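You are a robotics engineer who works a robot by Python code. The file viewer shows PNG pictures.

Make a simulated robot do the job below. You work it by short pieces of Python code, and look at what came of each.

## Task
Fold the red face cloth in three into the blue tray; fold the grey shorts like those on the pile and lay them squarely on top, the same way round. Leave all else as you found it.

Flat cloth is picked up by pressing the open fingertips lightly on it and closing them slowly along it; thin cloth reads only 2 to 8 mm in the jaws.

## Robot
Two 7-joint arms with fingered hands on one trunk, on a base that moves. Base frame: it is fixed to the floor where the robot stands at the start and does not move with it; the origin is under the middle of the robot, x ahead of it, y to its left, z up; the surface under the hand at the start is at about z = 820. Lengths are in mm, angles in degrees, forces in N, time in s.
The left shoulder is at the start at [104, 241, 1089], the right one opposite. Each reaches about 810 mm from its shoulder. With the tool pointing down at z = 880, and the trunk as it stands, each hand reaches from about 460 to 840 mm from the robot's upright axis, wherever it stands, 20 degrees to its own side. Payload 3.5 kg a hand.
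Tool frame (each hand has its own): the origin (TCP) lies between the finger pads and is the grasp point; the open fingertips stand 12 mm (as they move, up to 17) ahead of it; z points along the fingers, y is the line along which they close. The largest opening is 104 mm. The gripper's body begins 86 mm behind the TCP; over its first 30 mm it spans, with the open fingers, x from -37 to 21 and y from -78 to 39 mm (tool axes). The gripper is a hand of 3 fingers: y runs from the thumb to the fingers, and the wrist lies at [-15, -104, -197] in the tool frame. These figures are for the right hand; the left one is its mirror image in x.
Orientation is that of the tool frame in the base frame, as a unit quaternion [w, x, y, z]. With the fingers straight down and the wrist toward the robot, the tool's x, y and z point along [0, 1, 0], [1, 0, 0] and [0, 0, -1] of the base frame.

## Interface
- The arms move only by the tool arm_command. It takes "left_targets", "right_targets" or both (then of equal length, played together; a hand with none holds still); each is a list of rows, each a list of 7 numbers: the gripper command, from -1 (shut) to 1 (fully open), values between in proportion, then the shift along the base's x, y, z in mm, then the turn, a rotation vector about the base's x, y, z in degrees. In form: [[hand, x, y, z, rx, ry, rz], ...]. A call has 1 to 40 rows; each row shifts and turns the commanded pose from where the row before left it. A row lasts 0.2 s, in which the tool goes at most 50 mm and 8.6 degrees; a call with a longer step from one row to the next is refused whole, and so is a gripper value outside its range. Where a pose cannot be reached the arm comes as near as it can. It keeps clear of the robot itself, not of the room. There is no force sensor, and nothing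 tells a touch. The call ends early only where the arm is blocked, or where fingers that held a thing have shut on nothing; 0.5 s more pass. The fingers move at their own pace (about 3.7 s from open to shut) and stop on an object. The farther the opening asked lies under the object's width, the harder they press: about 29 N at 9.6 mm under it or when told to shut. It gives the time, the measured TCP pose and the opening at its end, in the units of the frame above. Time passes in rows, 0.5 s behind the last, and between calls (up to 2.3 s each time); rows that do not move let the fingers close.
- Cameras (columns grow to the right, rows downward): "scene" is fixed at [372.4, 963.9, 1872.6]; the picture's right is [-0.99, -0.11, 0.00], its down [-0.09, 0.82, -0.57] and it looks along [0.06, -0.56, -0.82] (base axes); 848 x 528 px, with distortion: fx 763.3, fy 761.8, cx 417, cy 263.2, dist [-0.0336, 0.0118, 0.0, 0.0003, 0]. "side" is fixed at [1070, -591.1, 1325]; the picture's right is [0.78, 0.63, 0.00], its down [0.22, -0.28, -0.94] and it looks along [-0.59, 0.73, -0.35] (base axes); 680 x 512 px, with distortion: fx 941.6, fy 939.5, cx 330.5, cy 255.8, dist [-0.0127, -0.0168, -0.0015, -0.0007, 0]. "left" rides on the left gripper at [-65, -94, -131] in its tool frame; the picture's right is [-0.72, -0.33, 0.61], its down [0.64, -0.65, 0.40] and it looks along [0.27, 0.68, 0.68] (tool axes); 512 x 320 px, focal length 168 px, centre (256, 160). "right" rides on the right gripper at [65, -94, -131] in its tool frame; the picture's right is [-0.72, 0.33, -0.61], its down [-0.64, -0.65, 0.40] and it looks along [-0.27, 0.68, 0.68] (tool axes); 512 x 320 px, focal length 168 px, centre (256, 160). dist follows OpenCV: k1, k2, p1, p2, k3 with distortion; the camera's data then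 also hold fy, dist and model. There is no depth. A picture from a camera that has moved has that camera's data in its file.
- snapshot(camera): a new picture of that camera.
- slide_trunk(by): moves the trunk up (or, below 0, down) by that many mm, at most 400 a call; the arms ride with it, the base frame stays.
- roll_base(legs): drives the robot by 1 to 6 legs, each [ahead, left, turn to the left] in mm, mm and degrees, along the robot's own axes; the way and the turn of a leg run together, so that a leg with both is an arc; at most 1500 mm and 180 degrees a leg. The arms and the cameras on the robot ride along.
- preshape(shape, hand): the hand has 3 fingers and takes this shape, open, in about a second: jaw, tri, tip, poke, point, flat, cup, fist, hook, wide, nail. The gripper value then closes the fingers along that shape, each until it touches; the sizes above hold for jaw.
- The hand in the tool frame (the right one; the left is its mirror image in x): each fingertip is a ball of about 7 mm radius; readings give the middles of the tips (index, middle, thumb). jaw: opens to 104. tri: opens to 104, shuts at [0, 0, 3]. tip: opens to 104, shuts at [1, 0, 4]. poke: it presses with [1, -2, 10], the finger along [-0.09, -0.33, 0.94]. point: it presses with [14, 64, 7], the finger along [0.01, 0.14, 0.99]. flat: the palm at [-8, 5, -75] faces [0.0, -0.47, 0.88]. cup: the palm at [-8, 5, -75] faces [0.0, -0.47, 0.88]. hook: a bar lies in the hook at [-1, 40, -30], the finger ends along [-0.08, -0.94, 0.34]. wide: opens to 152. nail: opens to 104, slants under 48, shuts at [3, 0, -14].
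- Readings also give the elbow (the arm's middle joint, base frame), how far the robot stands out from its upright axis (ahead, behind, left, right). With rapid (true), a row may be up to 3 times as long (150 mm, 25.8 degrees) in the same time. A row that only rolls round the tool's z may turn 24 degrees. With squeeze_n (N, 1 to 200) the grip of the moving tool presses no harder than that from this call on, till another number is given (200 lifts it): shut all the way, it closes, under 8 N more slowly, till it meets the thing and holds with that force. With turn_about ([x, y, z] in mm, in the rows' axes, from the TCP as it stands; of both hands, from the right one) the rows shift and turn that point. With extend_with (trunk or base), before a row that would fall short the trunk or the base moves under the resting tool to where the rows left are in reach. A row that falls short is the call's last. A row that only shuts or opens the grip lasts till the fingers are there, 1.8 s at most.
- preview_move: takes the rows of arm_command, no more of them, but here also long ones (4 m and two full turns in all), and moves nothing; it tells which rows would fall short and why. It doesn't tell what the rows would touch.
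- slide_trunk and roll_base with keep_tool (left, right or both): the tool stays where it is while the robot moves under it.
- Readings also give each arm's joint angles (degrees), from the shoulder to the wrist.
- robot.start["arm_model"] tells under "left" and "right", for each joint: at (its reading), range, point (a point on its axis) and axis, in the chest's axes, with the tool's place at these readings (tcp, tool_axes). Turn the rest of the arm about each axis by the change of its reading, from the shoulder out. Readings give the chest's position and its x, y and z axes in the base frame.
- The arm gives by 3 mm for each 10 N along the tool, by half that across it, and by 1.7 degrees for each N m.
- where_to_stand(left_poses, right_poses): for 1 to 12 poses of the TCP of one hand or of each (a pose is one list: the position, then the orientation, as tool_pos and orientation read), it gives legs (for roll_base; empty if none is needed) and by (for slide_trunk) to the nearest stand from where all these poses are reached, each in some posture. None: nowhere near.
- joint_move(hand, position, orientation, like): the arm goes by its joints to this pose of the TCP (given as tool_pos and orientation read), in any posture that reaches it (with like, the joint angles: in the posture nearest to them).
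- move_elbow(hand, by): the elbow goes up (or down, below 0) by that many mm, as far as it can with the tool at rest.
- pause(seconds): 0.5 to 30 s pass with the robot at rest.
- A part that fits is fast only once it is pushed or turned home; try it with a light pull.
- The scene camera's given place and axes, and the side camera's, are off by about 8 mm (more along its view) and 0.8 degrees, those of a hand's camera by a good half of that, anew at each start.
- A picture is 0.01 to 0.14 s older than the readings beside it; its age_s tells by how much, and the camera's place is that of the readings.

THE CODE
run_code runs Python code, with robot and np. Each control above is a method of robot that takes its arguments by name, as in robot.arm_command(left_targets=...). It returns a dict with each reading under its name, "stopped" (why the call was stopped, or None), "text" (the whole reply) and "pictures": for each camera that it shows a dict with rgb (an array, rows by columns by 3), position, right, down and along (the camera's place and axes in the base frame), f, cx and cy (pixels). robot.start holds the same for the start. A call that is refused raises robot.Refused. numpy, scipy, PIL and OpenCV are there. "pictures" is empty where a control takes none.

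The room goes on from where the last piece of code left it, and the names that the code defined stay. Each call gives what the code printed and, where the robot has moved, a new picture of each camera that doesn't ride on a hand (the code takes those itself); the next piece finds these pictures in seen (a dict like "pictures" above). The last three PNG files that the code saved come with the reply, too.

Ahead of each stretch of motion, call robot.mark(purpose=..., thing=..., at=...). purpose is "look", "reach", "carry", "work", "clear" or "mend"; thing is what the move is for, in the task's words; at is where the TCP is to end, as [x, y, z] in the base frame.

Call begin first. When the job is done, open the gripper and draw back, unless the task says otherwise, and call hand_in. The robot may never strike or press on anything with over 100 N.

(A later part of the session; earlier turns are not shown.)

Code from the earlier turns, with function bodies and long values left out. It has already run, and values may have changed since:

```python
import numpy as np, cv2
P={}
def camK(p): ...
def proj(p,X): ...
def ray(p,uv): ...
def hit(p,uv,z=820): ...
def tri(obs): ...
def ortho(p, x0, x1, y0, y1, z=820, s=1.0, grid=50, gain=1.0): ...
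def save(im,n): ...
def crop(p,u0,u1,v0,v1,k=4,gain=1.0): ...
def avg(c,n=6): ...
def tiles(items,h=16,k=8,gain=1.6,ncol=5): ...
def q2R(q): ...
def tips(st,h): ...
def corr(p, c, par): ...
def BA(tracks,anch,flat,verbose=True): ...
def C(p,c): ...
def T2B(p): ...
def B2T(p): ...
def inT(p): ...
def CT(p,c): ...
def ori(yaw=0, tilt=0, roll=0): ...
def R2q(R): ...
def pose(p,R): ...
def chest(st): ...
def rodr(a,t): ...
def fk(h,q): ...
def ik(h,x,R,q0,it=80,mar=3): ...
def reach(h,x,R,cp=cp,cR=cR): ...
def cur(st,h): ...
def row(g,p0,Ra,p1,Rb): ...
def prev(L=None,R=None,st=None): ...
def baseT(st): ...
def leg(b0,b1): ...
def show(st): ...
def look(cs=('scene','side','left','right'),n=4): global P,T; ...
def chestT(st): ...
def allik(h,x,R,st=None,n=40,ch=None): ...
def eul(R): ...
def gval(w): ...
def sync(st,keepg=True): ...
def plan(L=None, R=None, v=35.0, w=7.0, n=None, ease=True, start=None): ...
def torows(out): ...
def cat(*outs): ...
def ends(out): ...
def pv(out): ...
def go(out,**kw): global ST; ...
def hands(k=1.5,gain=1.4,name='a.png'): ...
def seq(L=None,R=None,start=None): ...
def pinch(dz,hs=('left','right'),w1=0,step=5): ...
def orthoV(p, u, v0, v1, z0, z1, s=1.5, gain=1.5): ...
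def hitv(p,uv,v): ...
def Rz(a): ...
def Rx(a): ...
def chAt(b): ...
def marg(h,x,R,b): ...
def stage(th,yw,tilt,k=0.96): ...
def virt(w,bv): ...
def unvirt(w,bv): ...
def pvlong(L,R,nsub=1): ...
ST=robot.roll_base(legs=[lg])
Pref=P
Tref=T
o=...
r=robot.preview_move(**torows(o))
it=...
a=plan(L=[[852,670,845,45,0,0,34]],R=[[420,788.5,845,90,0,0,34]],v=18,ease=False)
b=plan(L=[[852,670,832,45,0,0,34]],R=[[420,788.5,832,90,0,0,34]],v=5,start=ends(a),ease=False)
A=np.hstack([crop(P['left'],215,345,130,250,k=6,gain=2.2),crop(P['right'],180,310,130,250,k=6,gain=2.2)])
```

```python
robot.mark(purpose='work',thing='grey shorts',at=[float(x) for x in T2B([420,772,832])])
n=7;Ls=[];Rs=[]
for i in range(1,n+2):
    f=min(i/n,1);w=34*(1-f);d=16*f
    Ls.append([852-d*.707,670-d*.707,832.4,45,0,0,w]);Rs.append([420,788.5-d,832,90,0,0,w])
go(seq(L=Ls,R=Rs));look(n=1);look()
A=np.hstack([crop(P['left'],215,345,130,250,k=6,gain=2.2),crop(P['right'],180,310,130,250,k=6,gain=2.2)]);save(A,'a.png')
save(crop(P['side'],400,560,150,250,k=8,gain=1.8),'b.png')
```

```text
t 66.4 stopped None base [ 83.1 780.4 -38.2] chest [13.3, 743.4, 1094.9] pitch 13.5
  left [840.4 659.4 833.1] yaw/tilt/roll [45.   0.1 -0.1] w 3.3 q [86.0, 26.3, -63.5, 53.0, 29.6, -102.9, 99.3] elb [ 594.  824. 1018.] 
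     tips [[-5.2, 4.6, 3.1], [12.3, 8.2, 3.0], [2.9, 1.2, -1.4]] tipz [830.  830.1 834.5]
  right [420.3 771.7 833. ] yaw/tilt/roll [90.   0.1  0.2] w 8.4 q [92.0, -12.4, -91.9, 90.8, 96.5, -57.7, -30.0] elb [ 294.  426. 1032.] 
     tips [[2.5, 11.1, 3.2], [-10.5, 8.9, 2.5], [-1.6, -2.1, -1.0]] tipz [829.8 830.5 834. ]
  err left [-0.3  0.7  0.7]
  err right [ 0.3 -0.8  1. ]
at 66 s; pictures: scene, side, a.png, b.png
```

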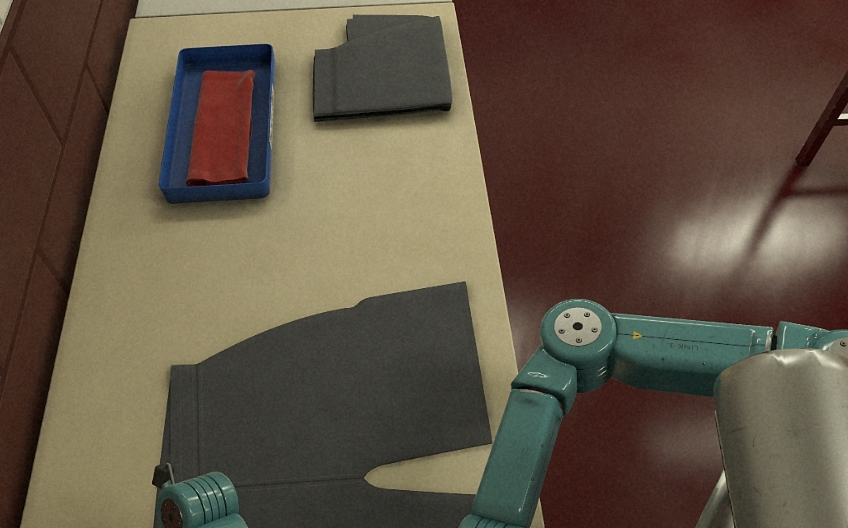

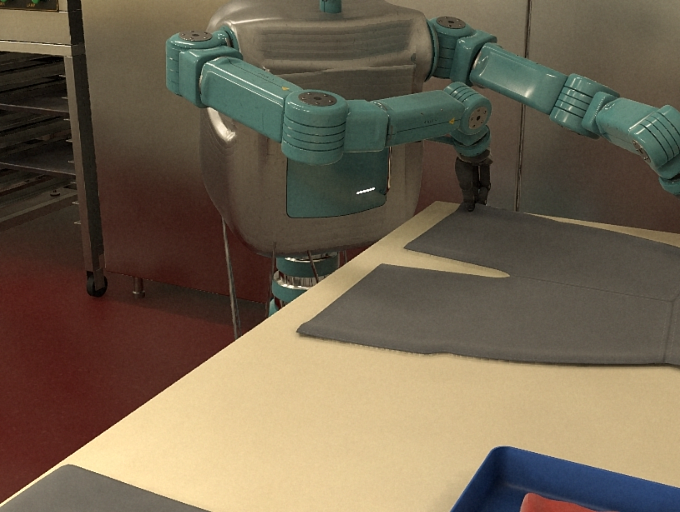

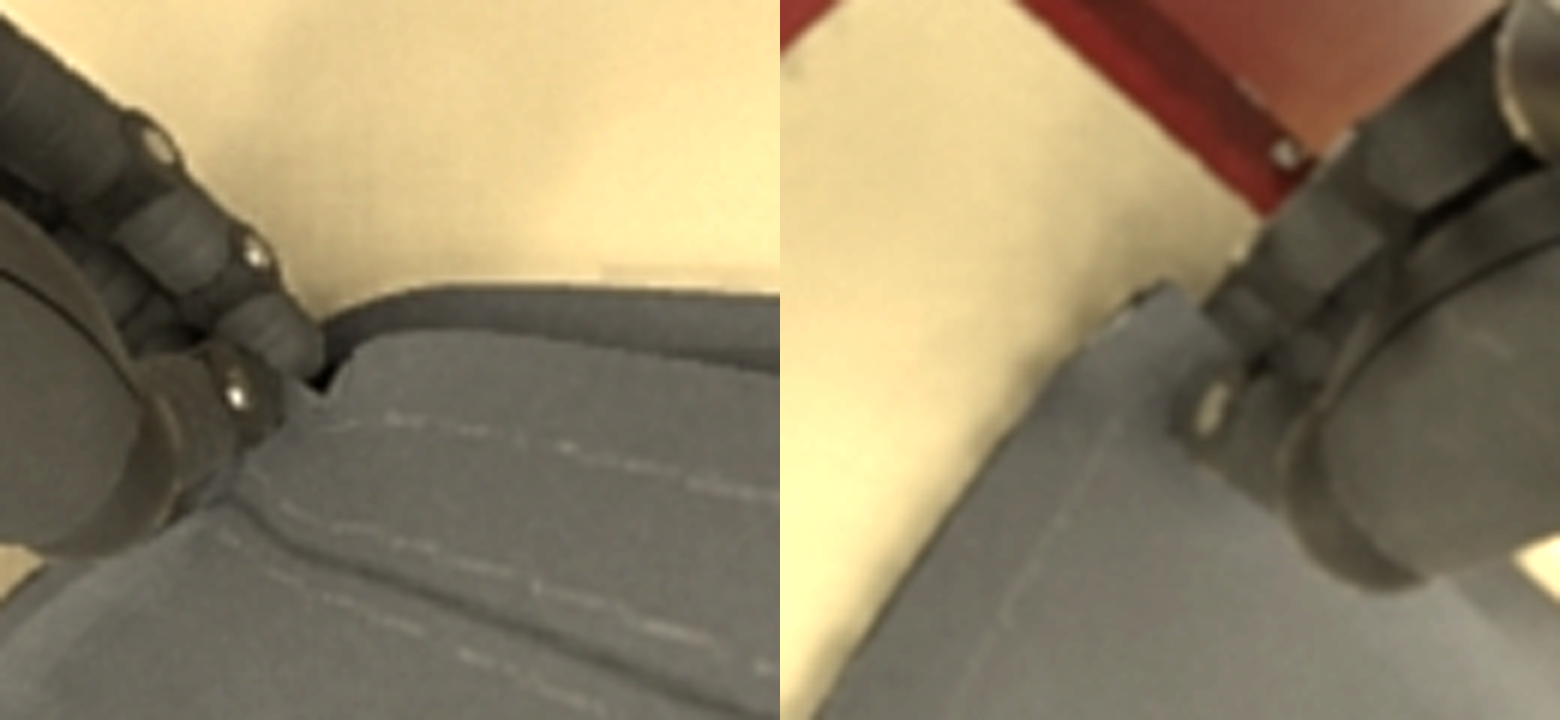

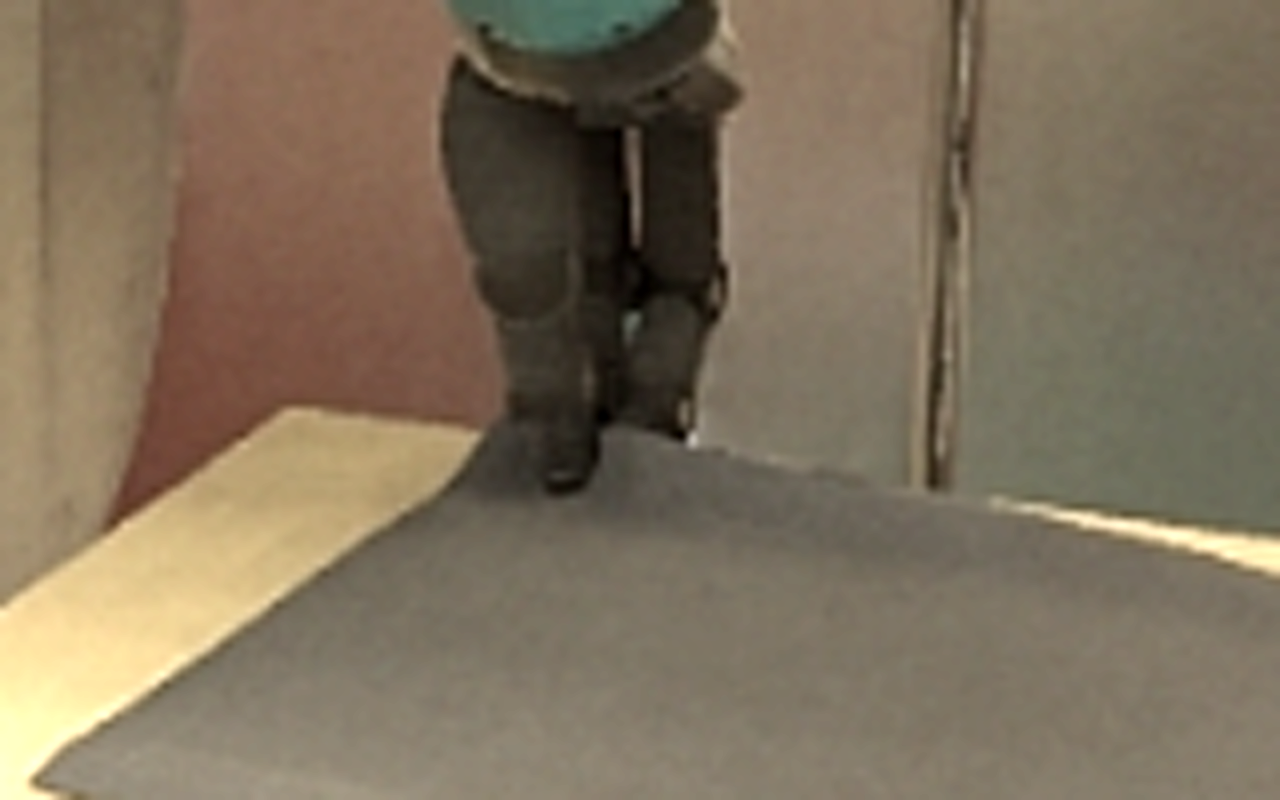

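```python
robot.mark(purpose='work',thing='grey shorts',at=[float(x) for x in T2B([420,645,1020])])
a=plan(L=[[840,658,845,45,0,0,0]],R=[[420,770,848,90,0,0,0]],v=8,ease=False)
b=plan(L=[[839,654,872,40,2,0,0]],R=[[420,756,895,90,2,0,0]],v=16,start=ends(a),ease=False)
go(cat(a,b));look(n=1);look();hands(gain=1.8)
save(crop(P['side'],380,680,130,330,k=4.5,gain=1.7),'b.png')
```

```text
t 68.4 stopped None base [ 83.1 780.4 -38.2] chest [14.0, 743.2, 1093.9] pitch 13.6
  left [839.4 654.6 872.2] yaw/tilt/roll [40.   2.3 -0. ] w 0.0 q [90.0, 28.7, -66.5, 59.2, 31.6, -105.6, 96.4] elb [ 602.  833. 1035.] 
     tips [[-5.5, -5.7, -1.0], [12.2, 7.1, 3.1], [1.7, 4.7, -2.2]] tipz [873.  869.4 874.6]
  right [421.1 755.6 894.9] yaw/tilt/roll [90.1  1.7 -0. ] w 1.2 q [98.8, -9.1, -86.0, 94.1, 103.6, -60.4, -29.4] elb [ 291.  407. 1067.] 
     tips [[6.6, 11.7, 5.3], [-11.9, 4.7, 2.6], [1.5, -1.5, 0.5]] tipz [889.9 892.5 894.4]
  err left [0.4 0.6 0.2]
  err right [ 1.1 -0.4 -0.1]
at 69 s; pictures: scene, side, a.png, b.png
```

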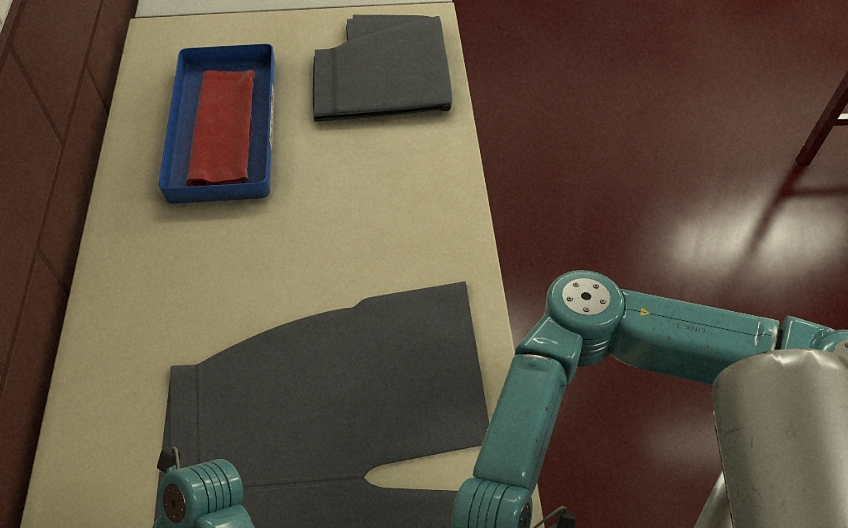

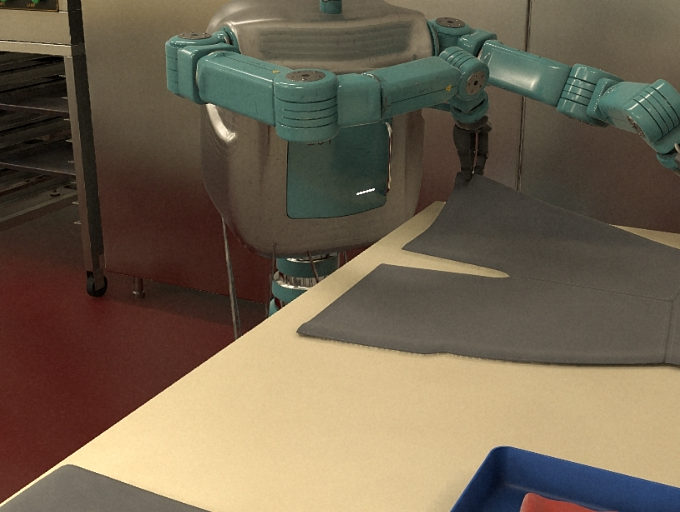

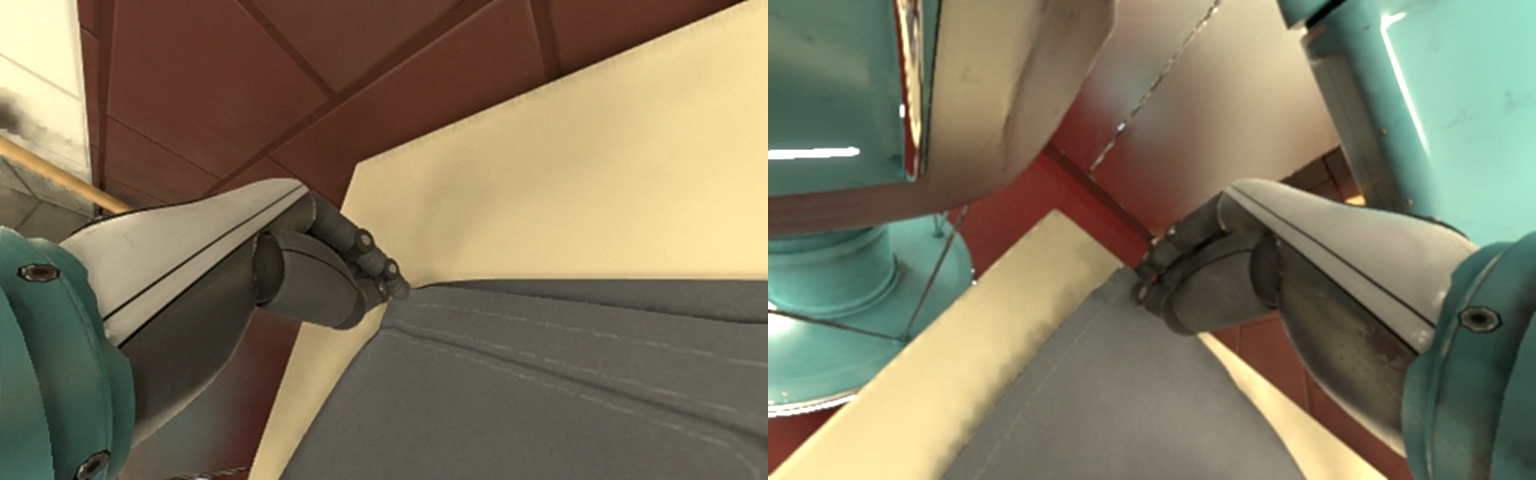

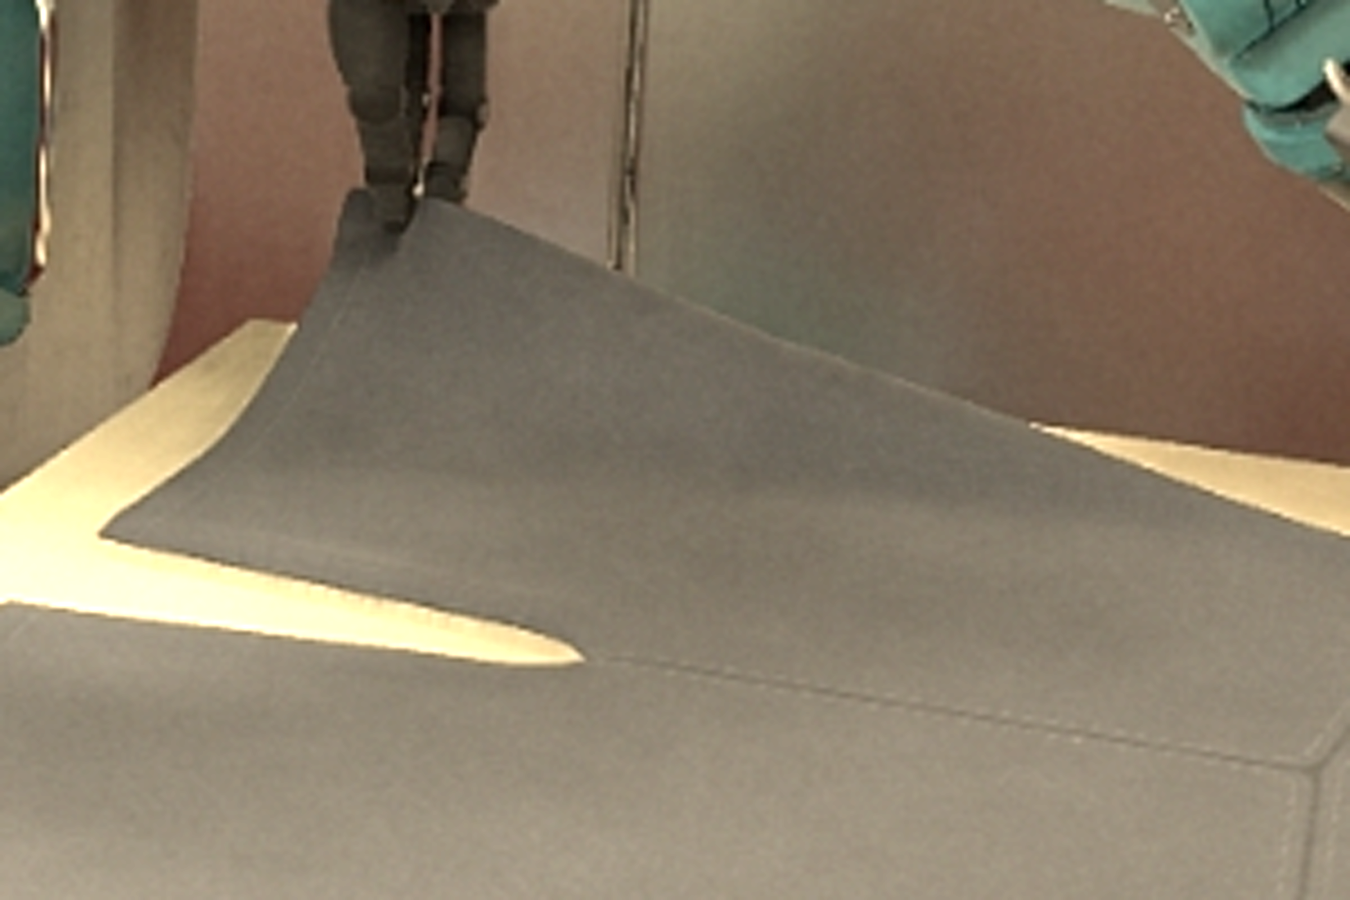

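```python
save(np.hstack([crop(P['left'],215,345,130,250,k=6,gain=2.2),cv2.resize(ortho(T['left'],700,940,520,780,z=826,s=3,grid=20,gain=1.8),(780,720))]),'a.png')
```

```text
at 69 s; pictures: a.png
```

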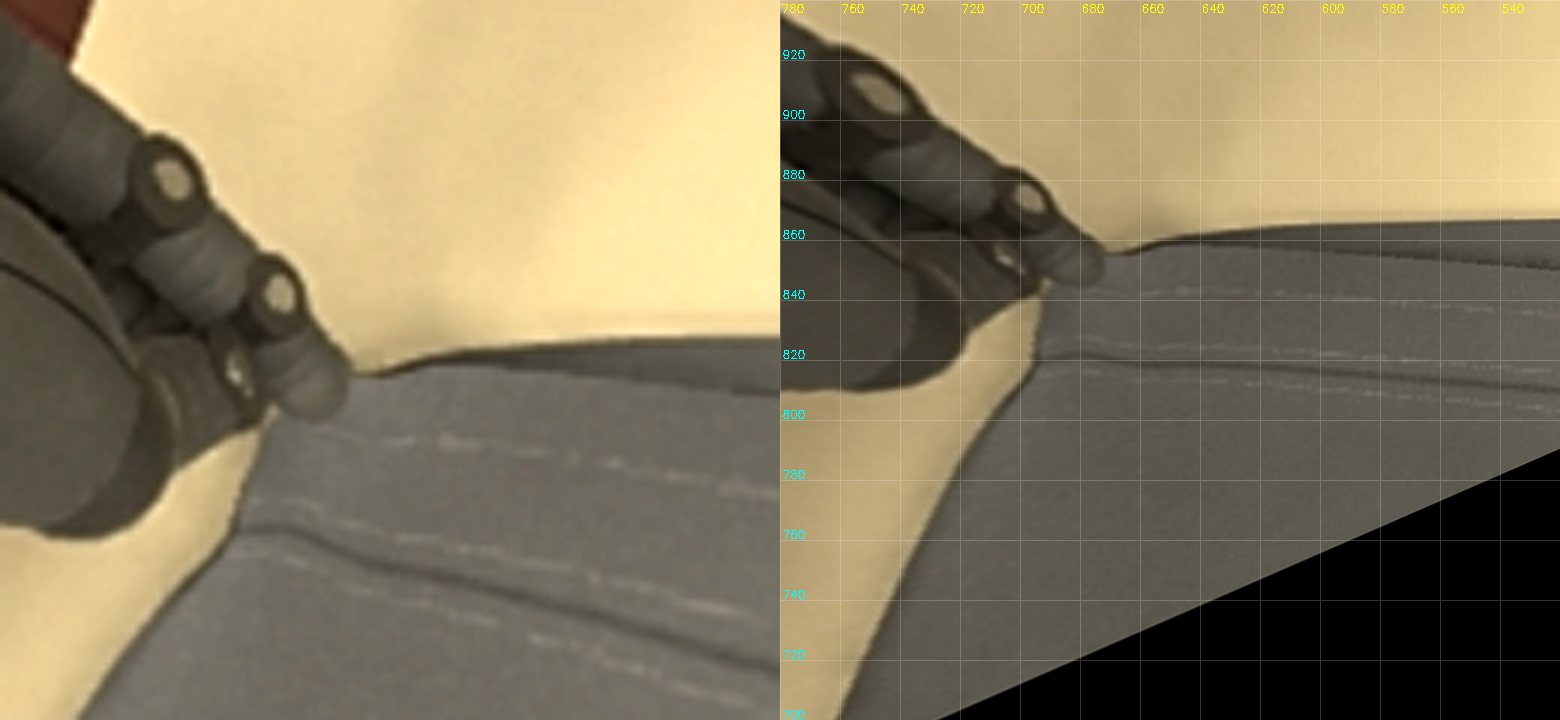

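```python
Pprev=P;Tprev=T
o=plan(L=[[832,670,862,65,-2,0,54]],v=20)
o2=plan(L=[[832,670,832,65,-2,0,54]],v=20,start=ends(o))
r=robot.preview_move(**torows(cat(o,o2)));print(r['text'][:300])
if 'every row' in r['text']:
    robot.mark(purpose='mend',thing='grey shorts',at=[float(x) for x in T2B([832,670,832])])
    go(o);look(n=1);look()
    save(np.hstack([ortho(T['left'],740,920,580,760,z=833,s=4,grid=20,gain=1.8),ortho(Tprev['left'],740,920,580,760,z=833,s=4,grid=20,gain=1.8)]),'a.png')
```

```text
every row is in reach
left fingertips at the last pose, as now bent (base frame): [[703.0, 804.0, 831.0], [687.0, 819.0, 829.0], [697.0, 815.0, 834.0]]
t 71.3 stopped None base [ 83.1 780.4 -38.2] chest [13.9, 743.1, 1093.9] pitch 13.6
  left [832.3 671.  862.8] yaw/tilt/roll [65.  -1.8 -0.2] w 52.8 q [91.5, 21.5, -61.3, 41.4, 31.2, -111.7, 110.3] elb [ 591.  797. 1042.] 
     tips [[-6.0, 32.6, 4.0], [10.6, 34.0, 4.5], [-0.3, -35.0, 2.5]] tipz [857.8 857.2 861.4]
  right [420.1 756.  894.6] yaw/tilt/roll [90.1  2.2  0. ] w 1.2 q [98.4, -8.9, -86.0, 94.4, 103.5, -60.1, -29.5] elb [ 291.  405. 1065.] 
     tips [[6.6, 11.7, 5.3], [-10.8, 5.9, 3.4], [1.5, -1.5, 0.5]] tipz [889.8 891.4 894. ]
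  err left [0.3 1.  0.8]
at 71 s; pictures: scene, side, a.png
```

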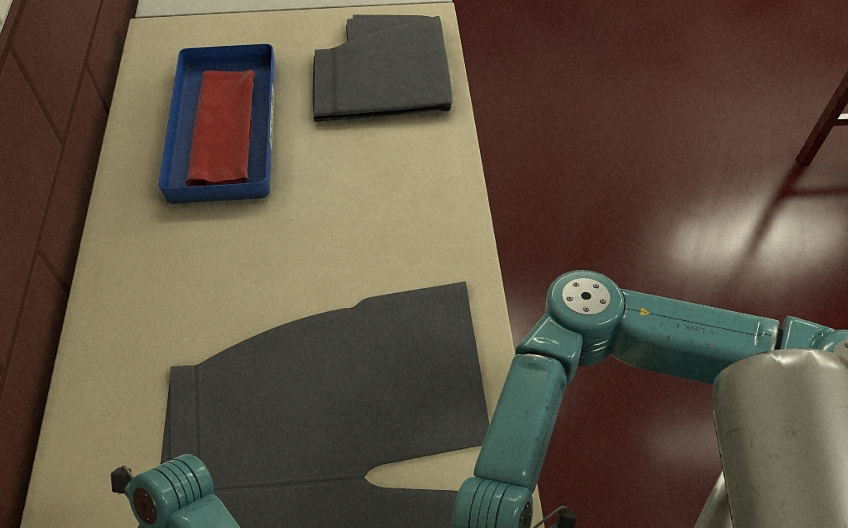

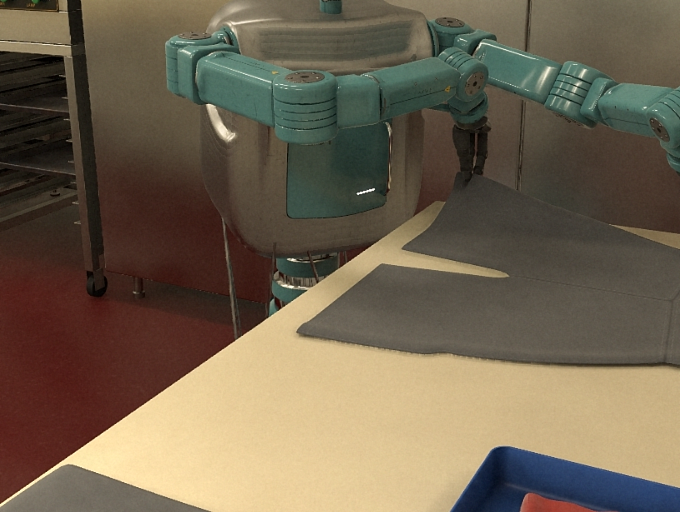

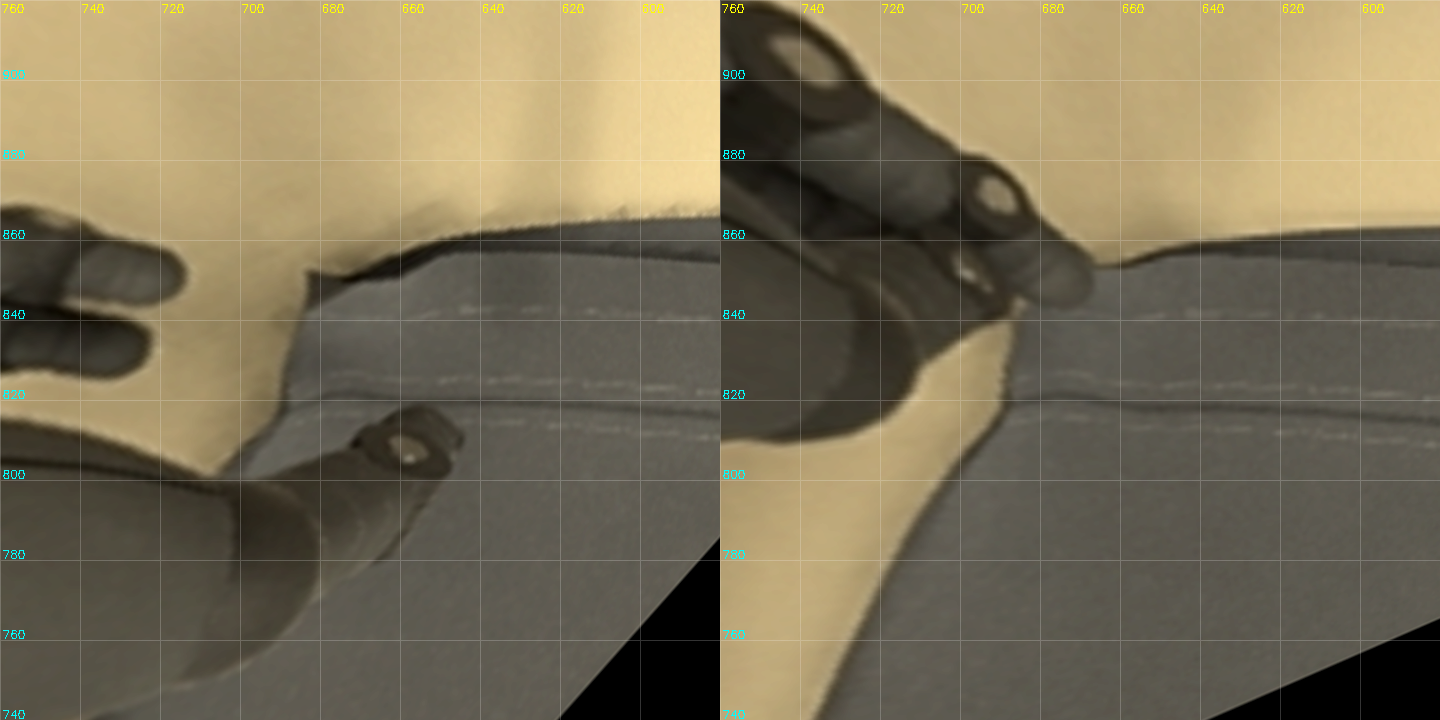

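```python
robot.mark(purpose='mend',thing='grey shorts',at=[float(x) for x in T2B([811,646,832])])
a=plan(L=[[822,670,843,65,-2,0,54]],v=12,ease=False)
b=plan(L=[[822,670,831.3,65,-2,0,54]],v=5,start=ends(a),ease=False)
n=11;Ls=[]
for i in range(1,n+2):
    f=min(i/n,1);d=26*f;Ls.append([822-d*.423,670-d*.906,831.3,65,-2,0,54*(1-f)])
c=seq(L=Ls,start=ends(b))
go(cat(a,b,c));look(n=1);look()
save(np.hstack([crop(P['left'],215,345,130,250,k=6,gain=2.2),crop(P['right'],180,310,130,250,k=6,gain=2.2)]),'a.png')
```

```text
t 75.2 stopped None base [ 83.1 780.4 -38.2] chest [13.9, 743.3, 1093.9] pitch 13.6
  left [810.8 647.  832.2] yaw/tilt/roll [65.  -1.7 -0.2] w 9.9 q [88.0, 18.3, -60.6, 42.1, 30.1, -111.5, 114.5] elb [ 581.  784. 1024.] 
     tips [[-1.1, 9.9, 2.1], [11.0, 10.0, 2.5], [0.9, -4.5, 0.0]] tipz [829.8 829.4 832.3]
  right [420.1 756.1 894.6] yaw/tilt/roll [90.1  2.2  0. ] w 1.2 q [98.4, -8.9, -86.0, 94.4, 103.5, -60.1, -29.5] elb [ 291.  405. 1065.] 
     tips [[6.6, 11.7, 5.3], [-10.8, 5.9, 3.4], [1.5, -1.5, 0.5]] tipz [889.8 891.4 894. ]
  err left [-0.2  0.5  0.9]
at 76 s; pictures: scene, side, a.png
```

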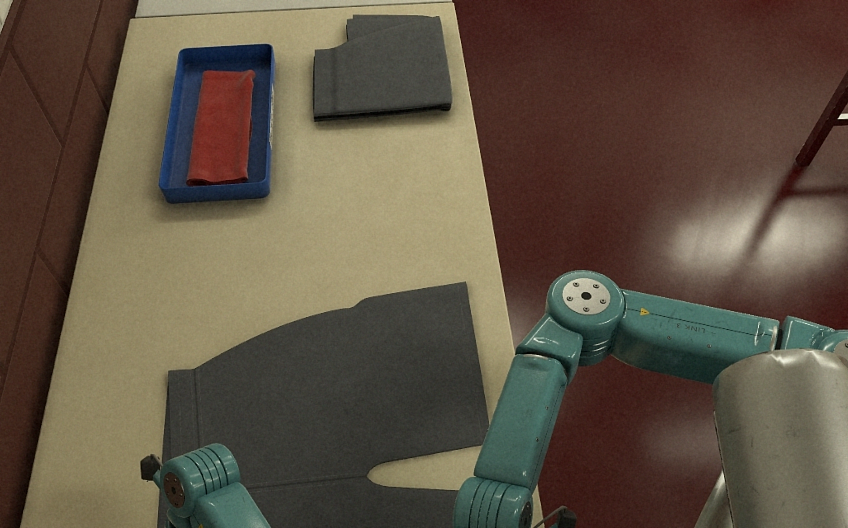

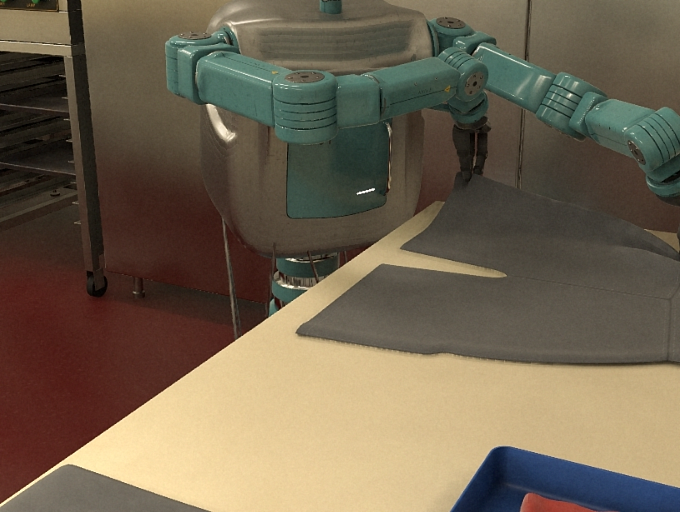

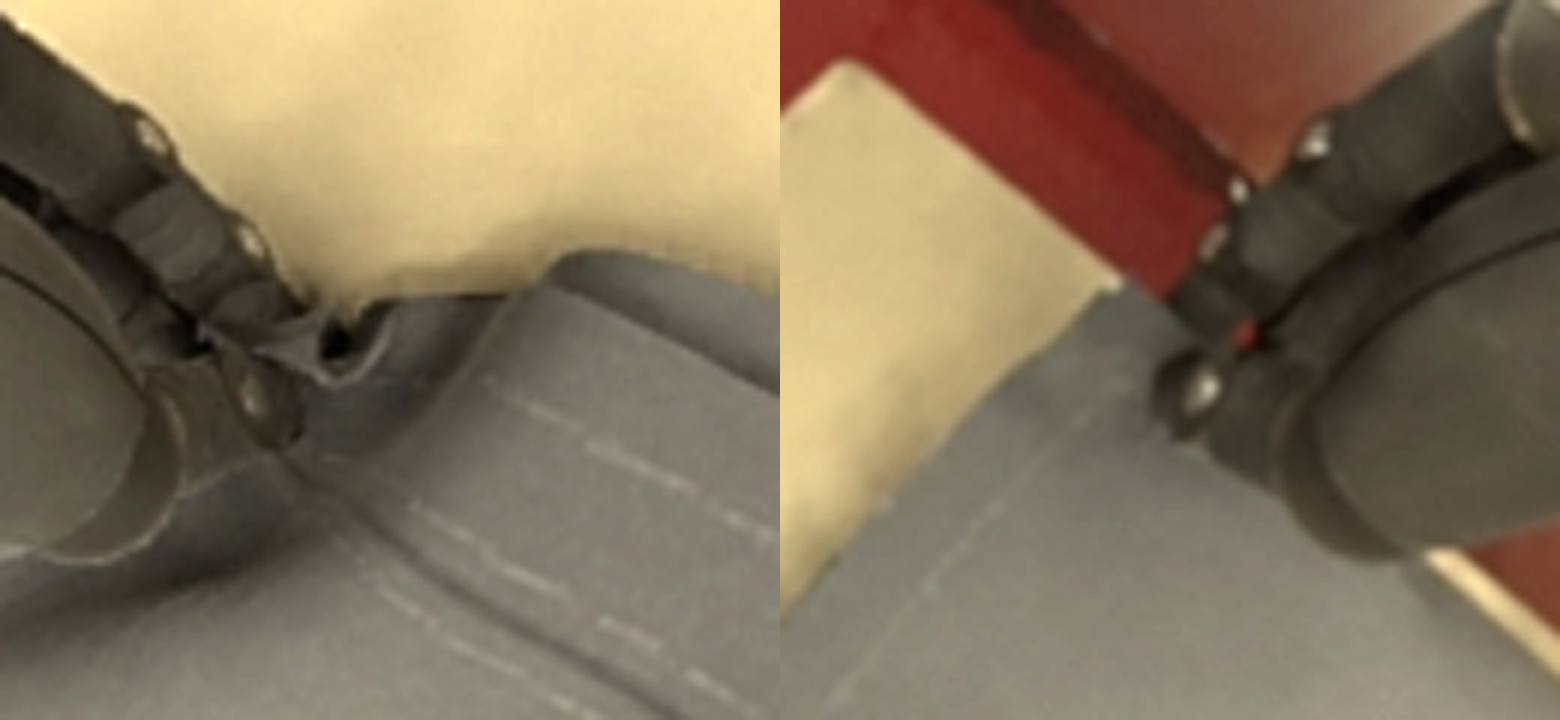

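```python
robot.mark(purpose='work',thing='grey shorts',at=[float(x) for x in T2B([420,645,1020])])
o=plan(L=[[811,646,845,65,0,0,0],[815,644,875,55,4,0,0],[820,636,915,42,9,0,0]],R=[[420,748,912,90,3,0,0],[420,712,965,90,6,0,0],[420,645,1022,90,10,0,0]],v=18)
r=robot.preview_move(**torows(o));print(r['text'][:200])
if 'every row' in r['text']:
    go(o);look(n=1);look();hands(gain=1.8)
    save(np.hstack([ortho(T['scene'],340,920,130,620,z=827,s=1.5,gain=1.8),ortho(T['side'],340,920,130,620,z=827,s=1.5,gain=1.5)]),'b.png')
```

```text
every row is in reach
left fingertips at the last pose, as now bent (base frame): [[702.0, 778.0, 913.0], [687.0, 788.0, 913.0], [688.0, 774.0, 915.0]]
right fingertips at the last pose, as now bent (
t 79.3 stopped None base [ 83.1 780.4 -38.2] chest [14.0, 743.2, 1093.7] pitch 13.6
  left [820.  636.9 914.9] yaw/tilt/roll [42.   9.  -0.1] w 2.7 q [94.4, 25.0, -70.0, 61.6, 28.8, -113.9, 99.8] elb [ 598.  812. 1053.] 
     tips [[-7.4, 9.5, 4.0], [11.2, 7.0, 2.4], [1.3, -1.9, 1.5]] tipz [912.4 913.6 913.1]
  right [ 420.5  645.  1021.7] yaw/tilt/roll [89.8  9.8  0. ] w 1.2 q [109.7, 9.6, -76.5, 94.9, 128.5, -68.3, -43.3] elb [ 237.  325. 1128.] 
     tips [[6.6, 11.7, 5.3], [-10.8, 5.9, 3.4], [2.2, -2.1, 0.6]] tipz [1018.5 1019.3 1020.8]
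  err left [-0.   0.9 -0.1]
  err right [ 0.5 -0.  -0.3]
at 79 s; pictures: scene, side, a.png, b.png
```

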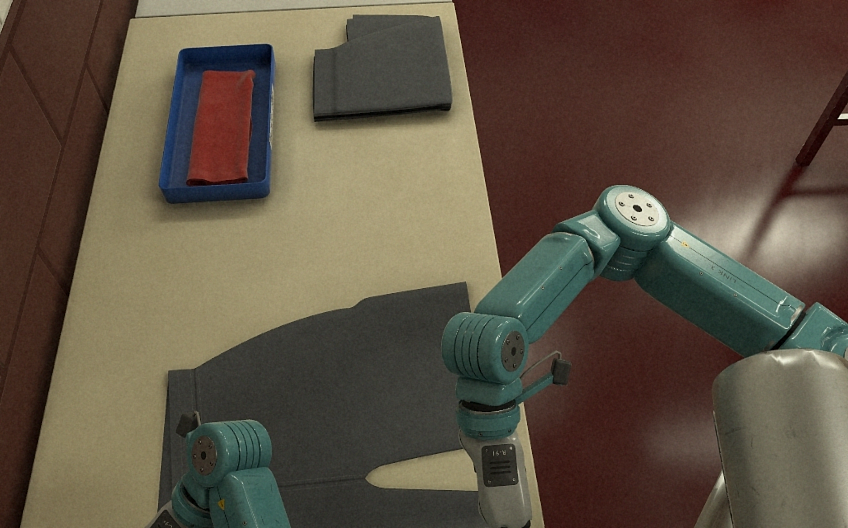

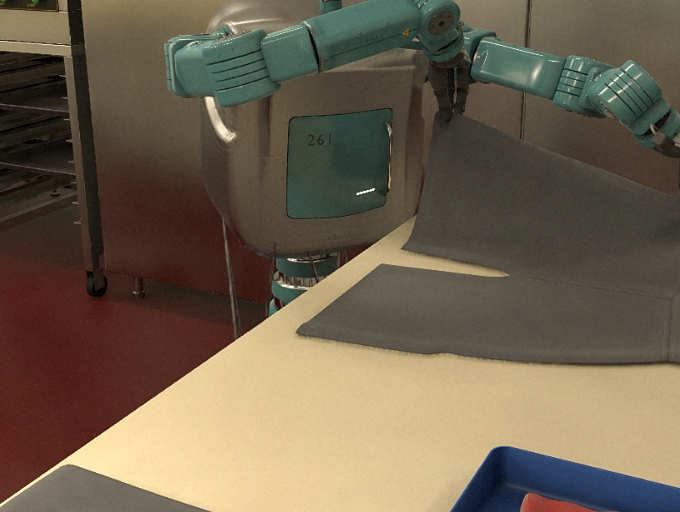

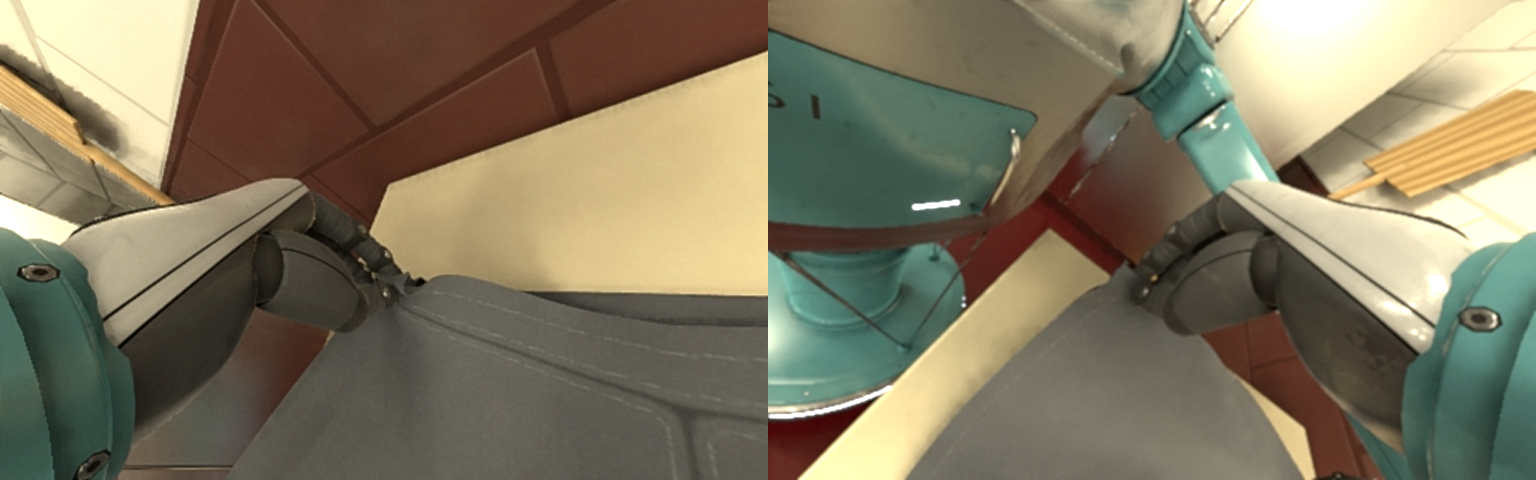

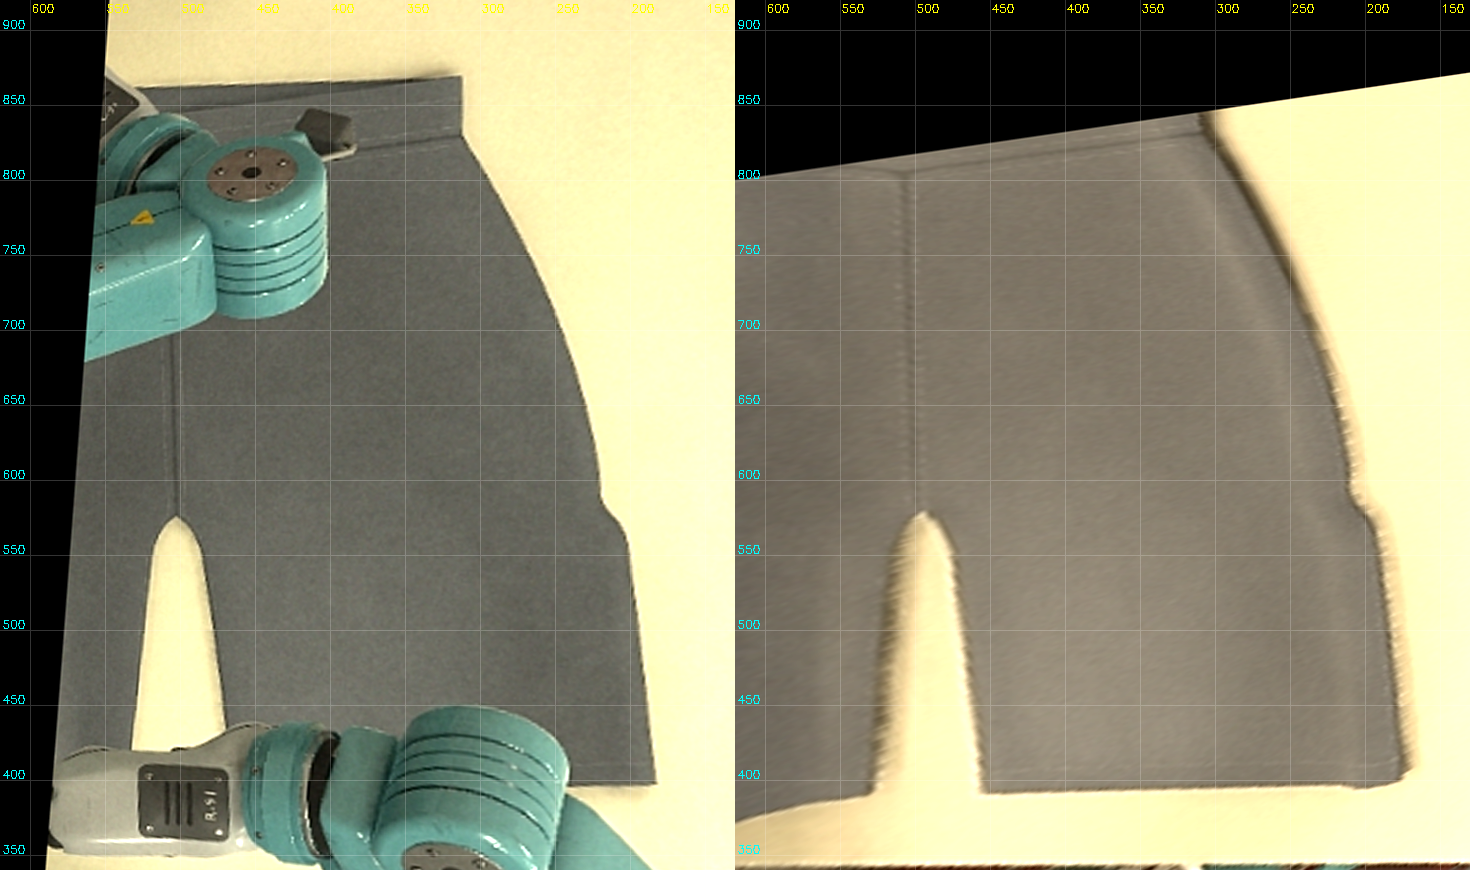

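```python
b0=baseT(ST)
robot.mark(purpose='work',thing='grey shorts',at=[float(x) for x in T2B([420,365,1022])])
ST=robot.roll_base(legs=[leg(b0,[b0[0]+2,b0[1]-278,b0[2]])]);show(ST);sync(ST)
look(n=1);look();hands(gain=1.8)
save(crop(P['side'],280,680,130,400,k=3.5,gain=1.7),'b.png')
save(crop(P['scene'],130,530,250,528,k=3.5,gain=2.2),'c.png')
```

```text
t 81.6 stopped None base [ 83.6 500.4 -38. ] chest [69.1, 470.4, 1093.7] pitch 13.6
  left [824.5 358.4 915.1] yaw/tilt/roll [42.   9.  -0.1] w 2.7 q [94.4, 25.0, -70.0, 61.6, 28.8, -114.0, 99.8] elb [ 603.  534. 1053.] 
     tips [[-7.4, 9.5, 4.0], [11.2, 7.0, 2.4], [1.3, -1.9, 1.5]] tipz [912.6 913.8 913.3]
  right [ 425.4  366.6 1021.3] yaw/tilt/roll [90.  10.1 -0.1] w 1.2 q [109.5, 9.7, -76.4, 95.0, 128.5, -68.2, -43.5] elb [ 241.   46. 1127.] 
     tips [[6.6, 11.7, 5.3], [-10.8, 5.9, 3.4], [2.2, -2.1, 0.6]] tipz [1018.1 1019.  1020.3]
at 83 s; pictures: scene, side, a.png, b.png, c.png
```

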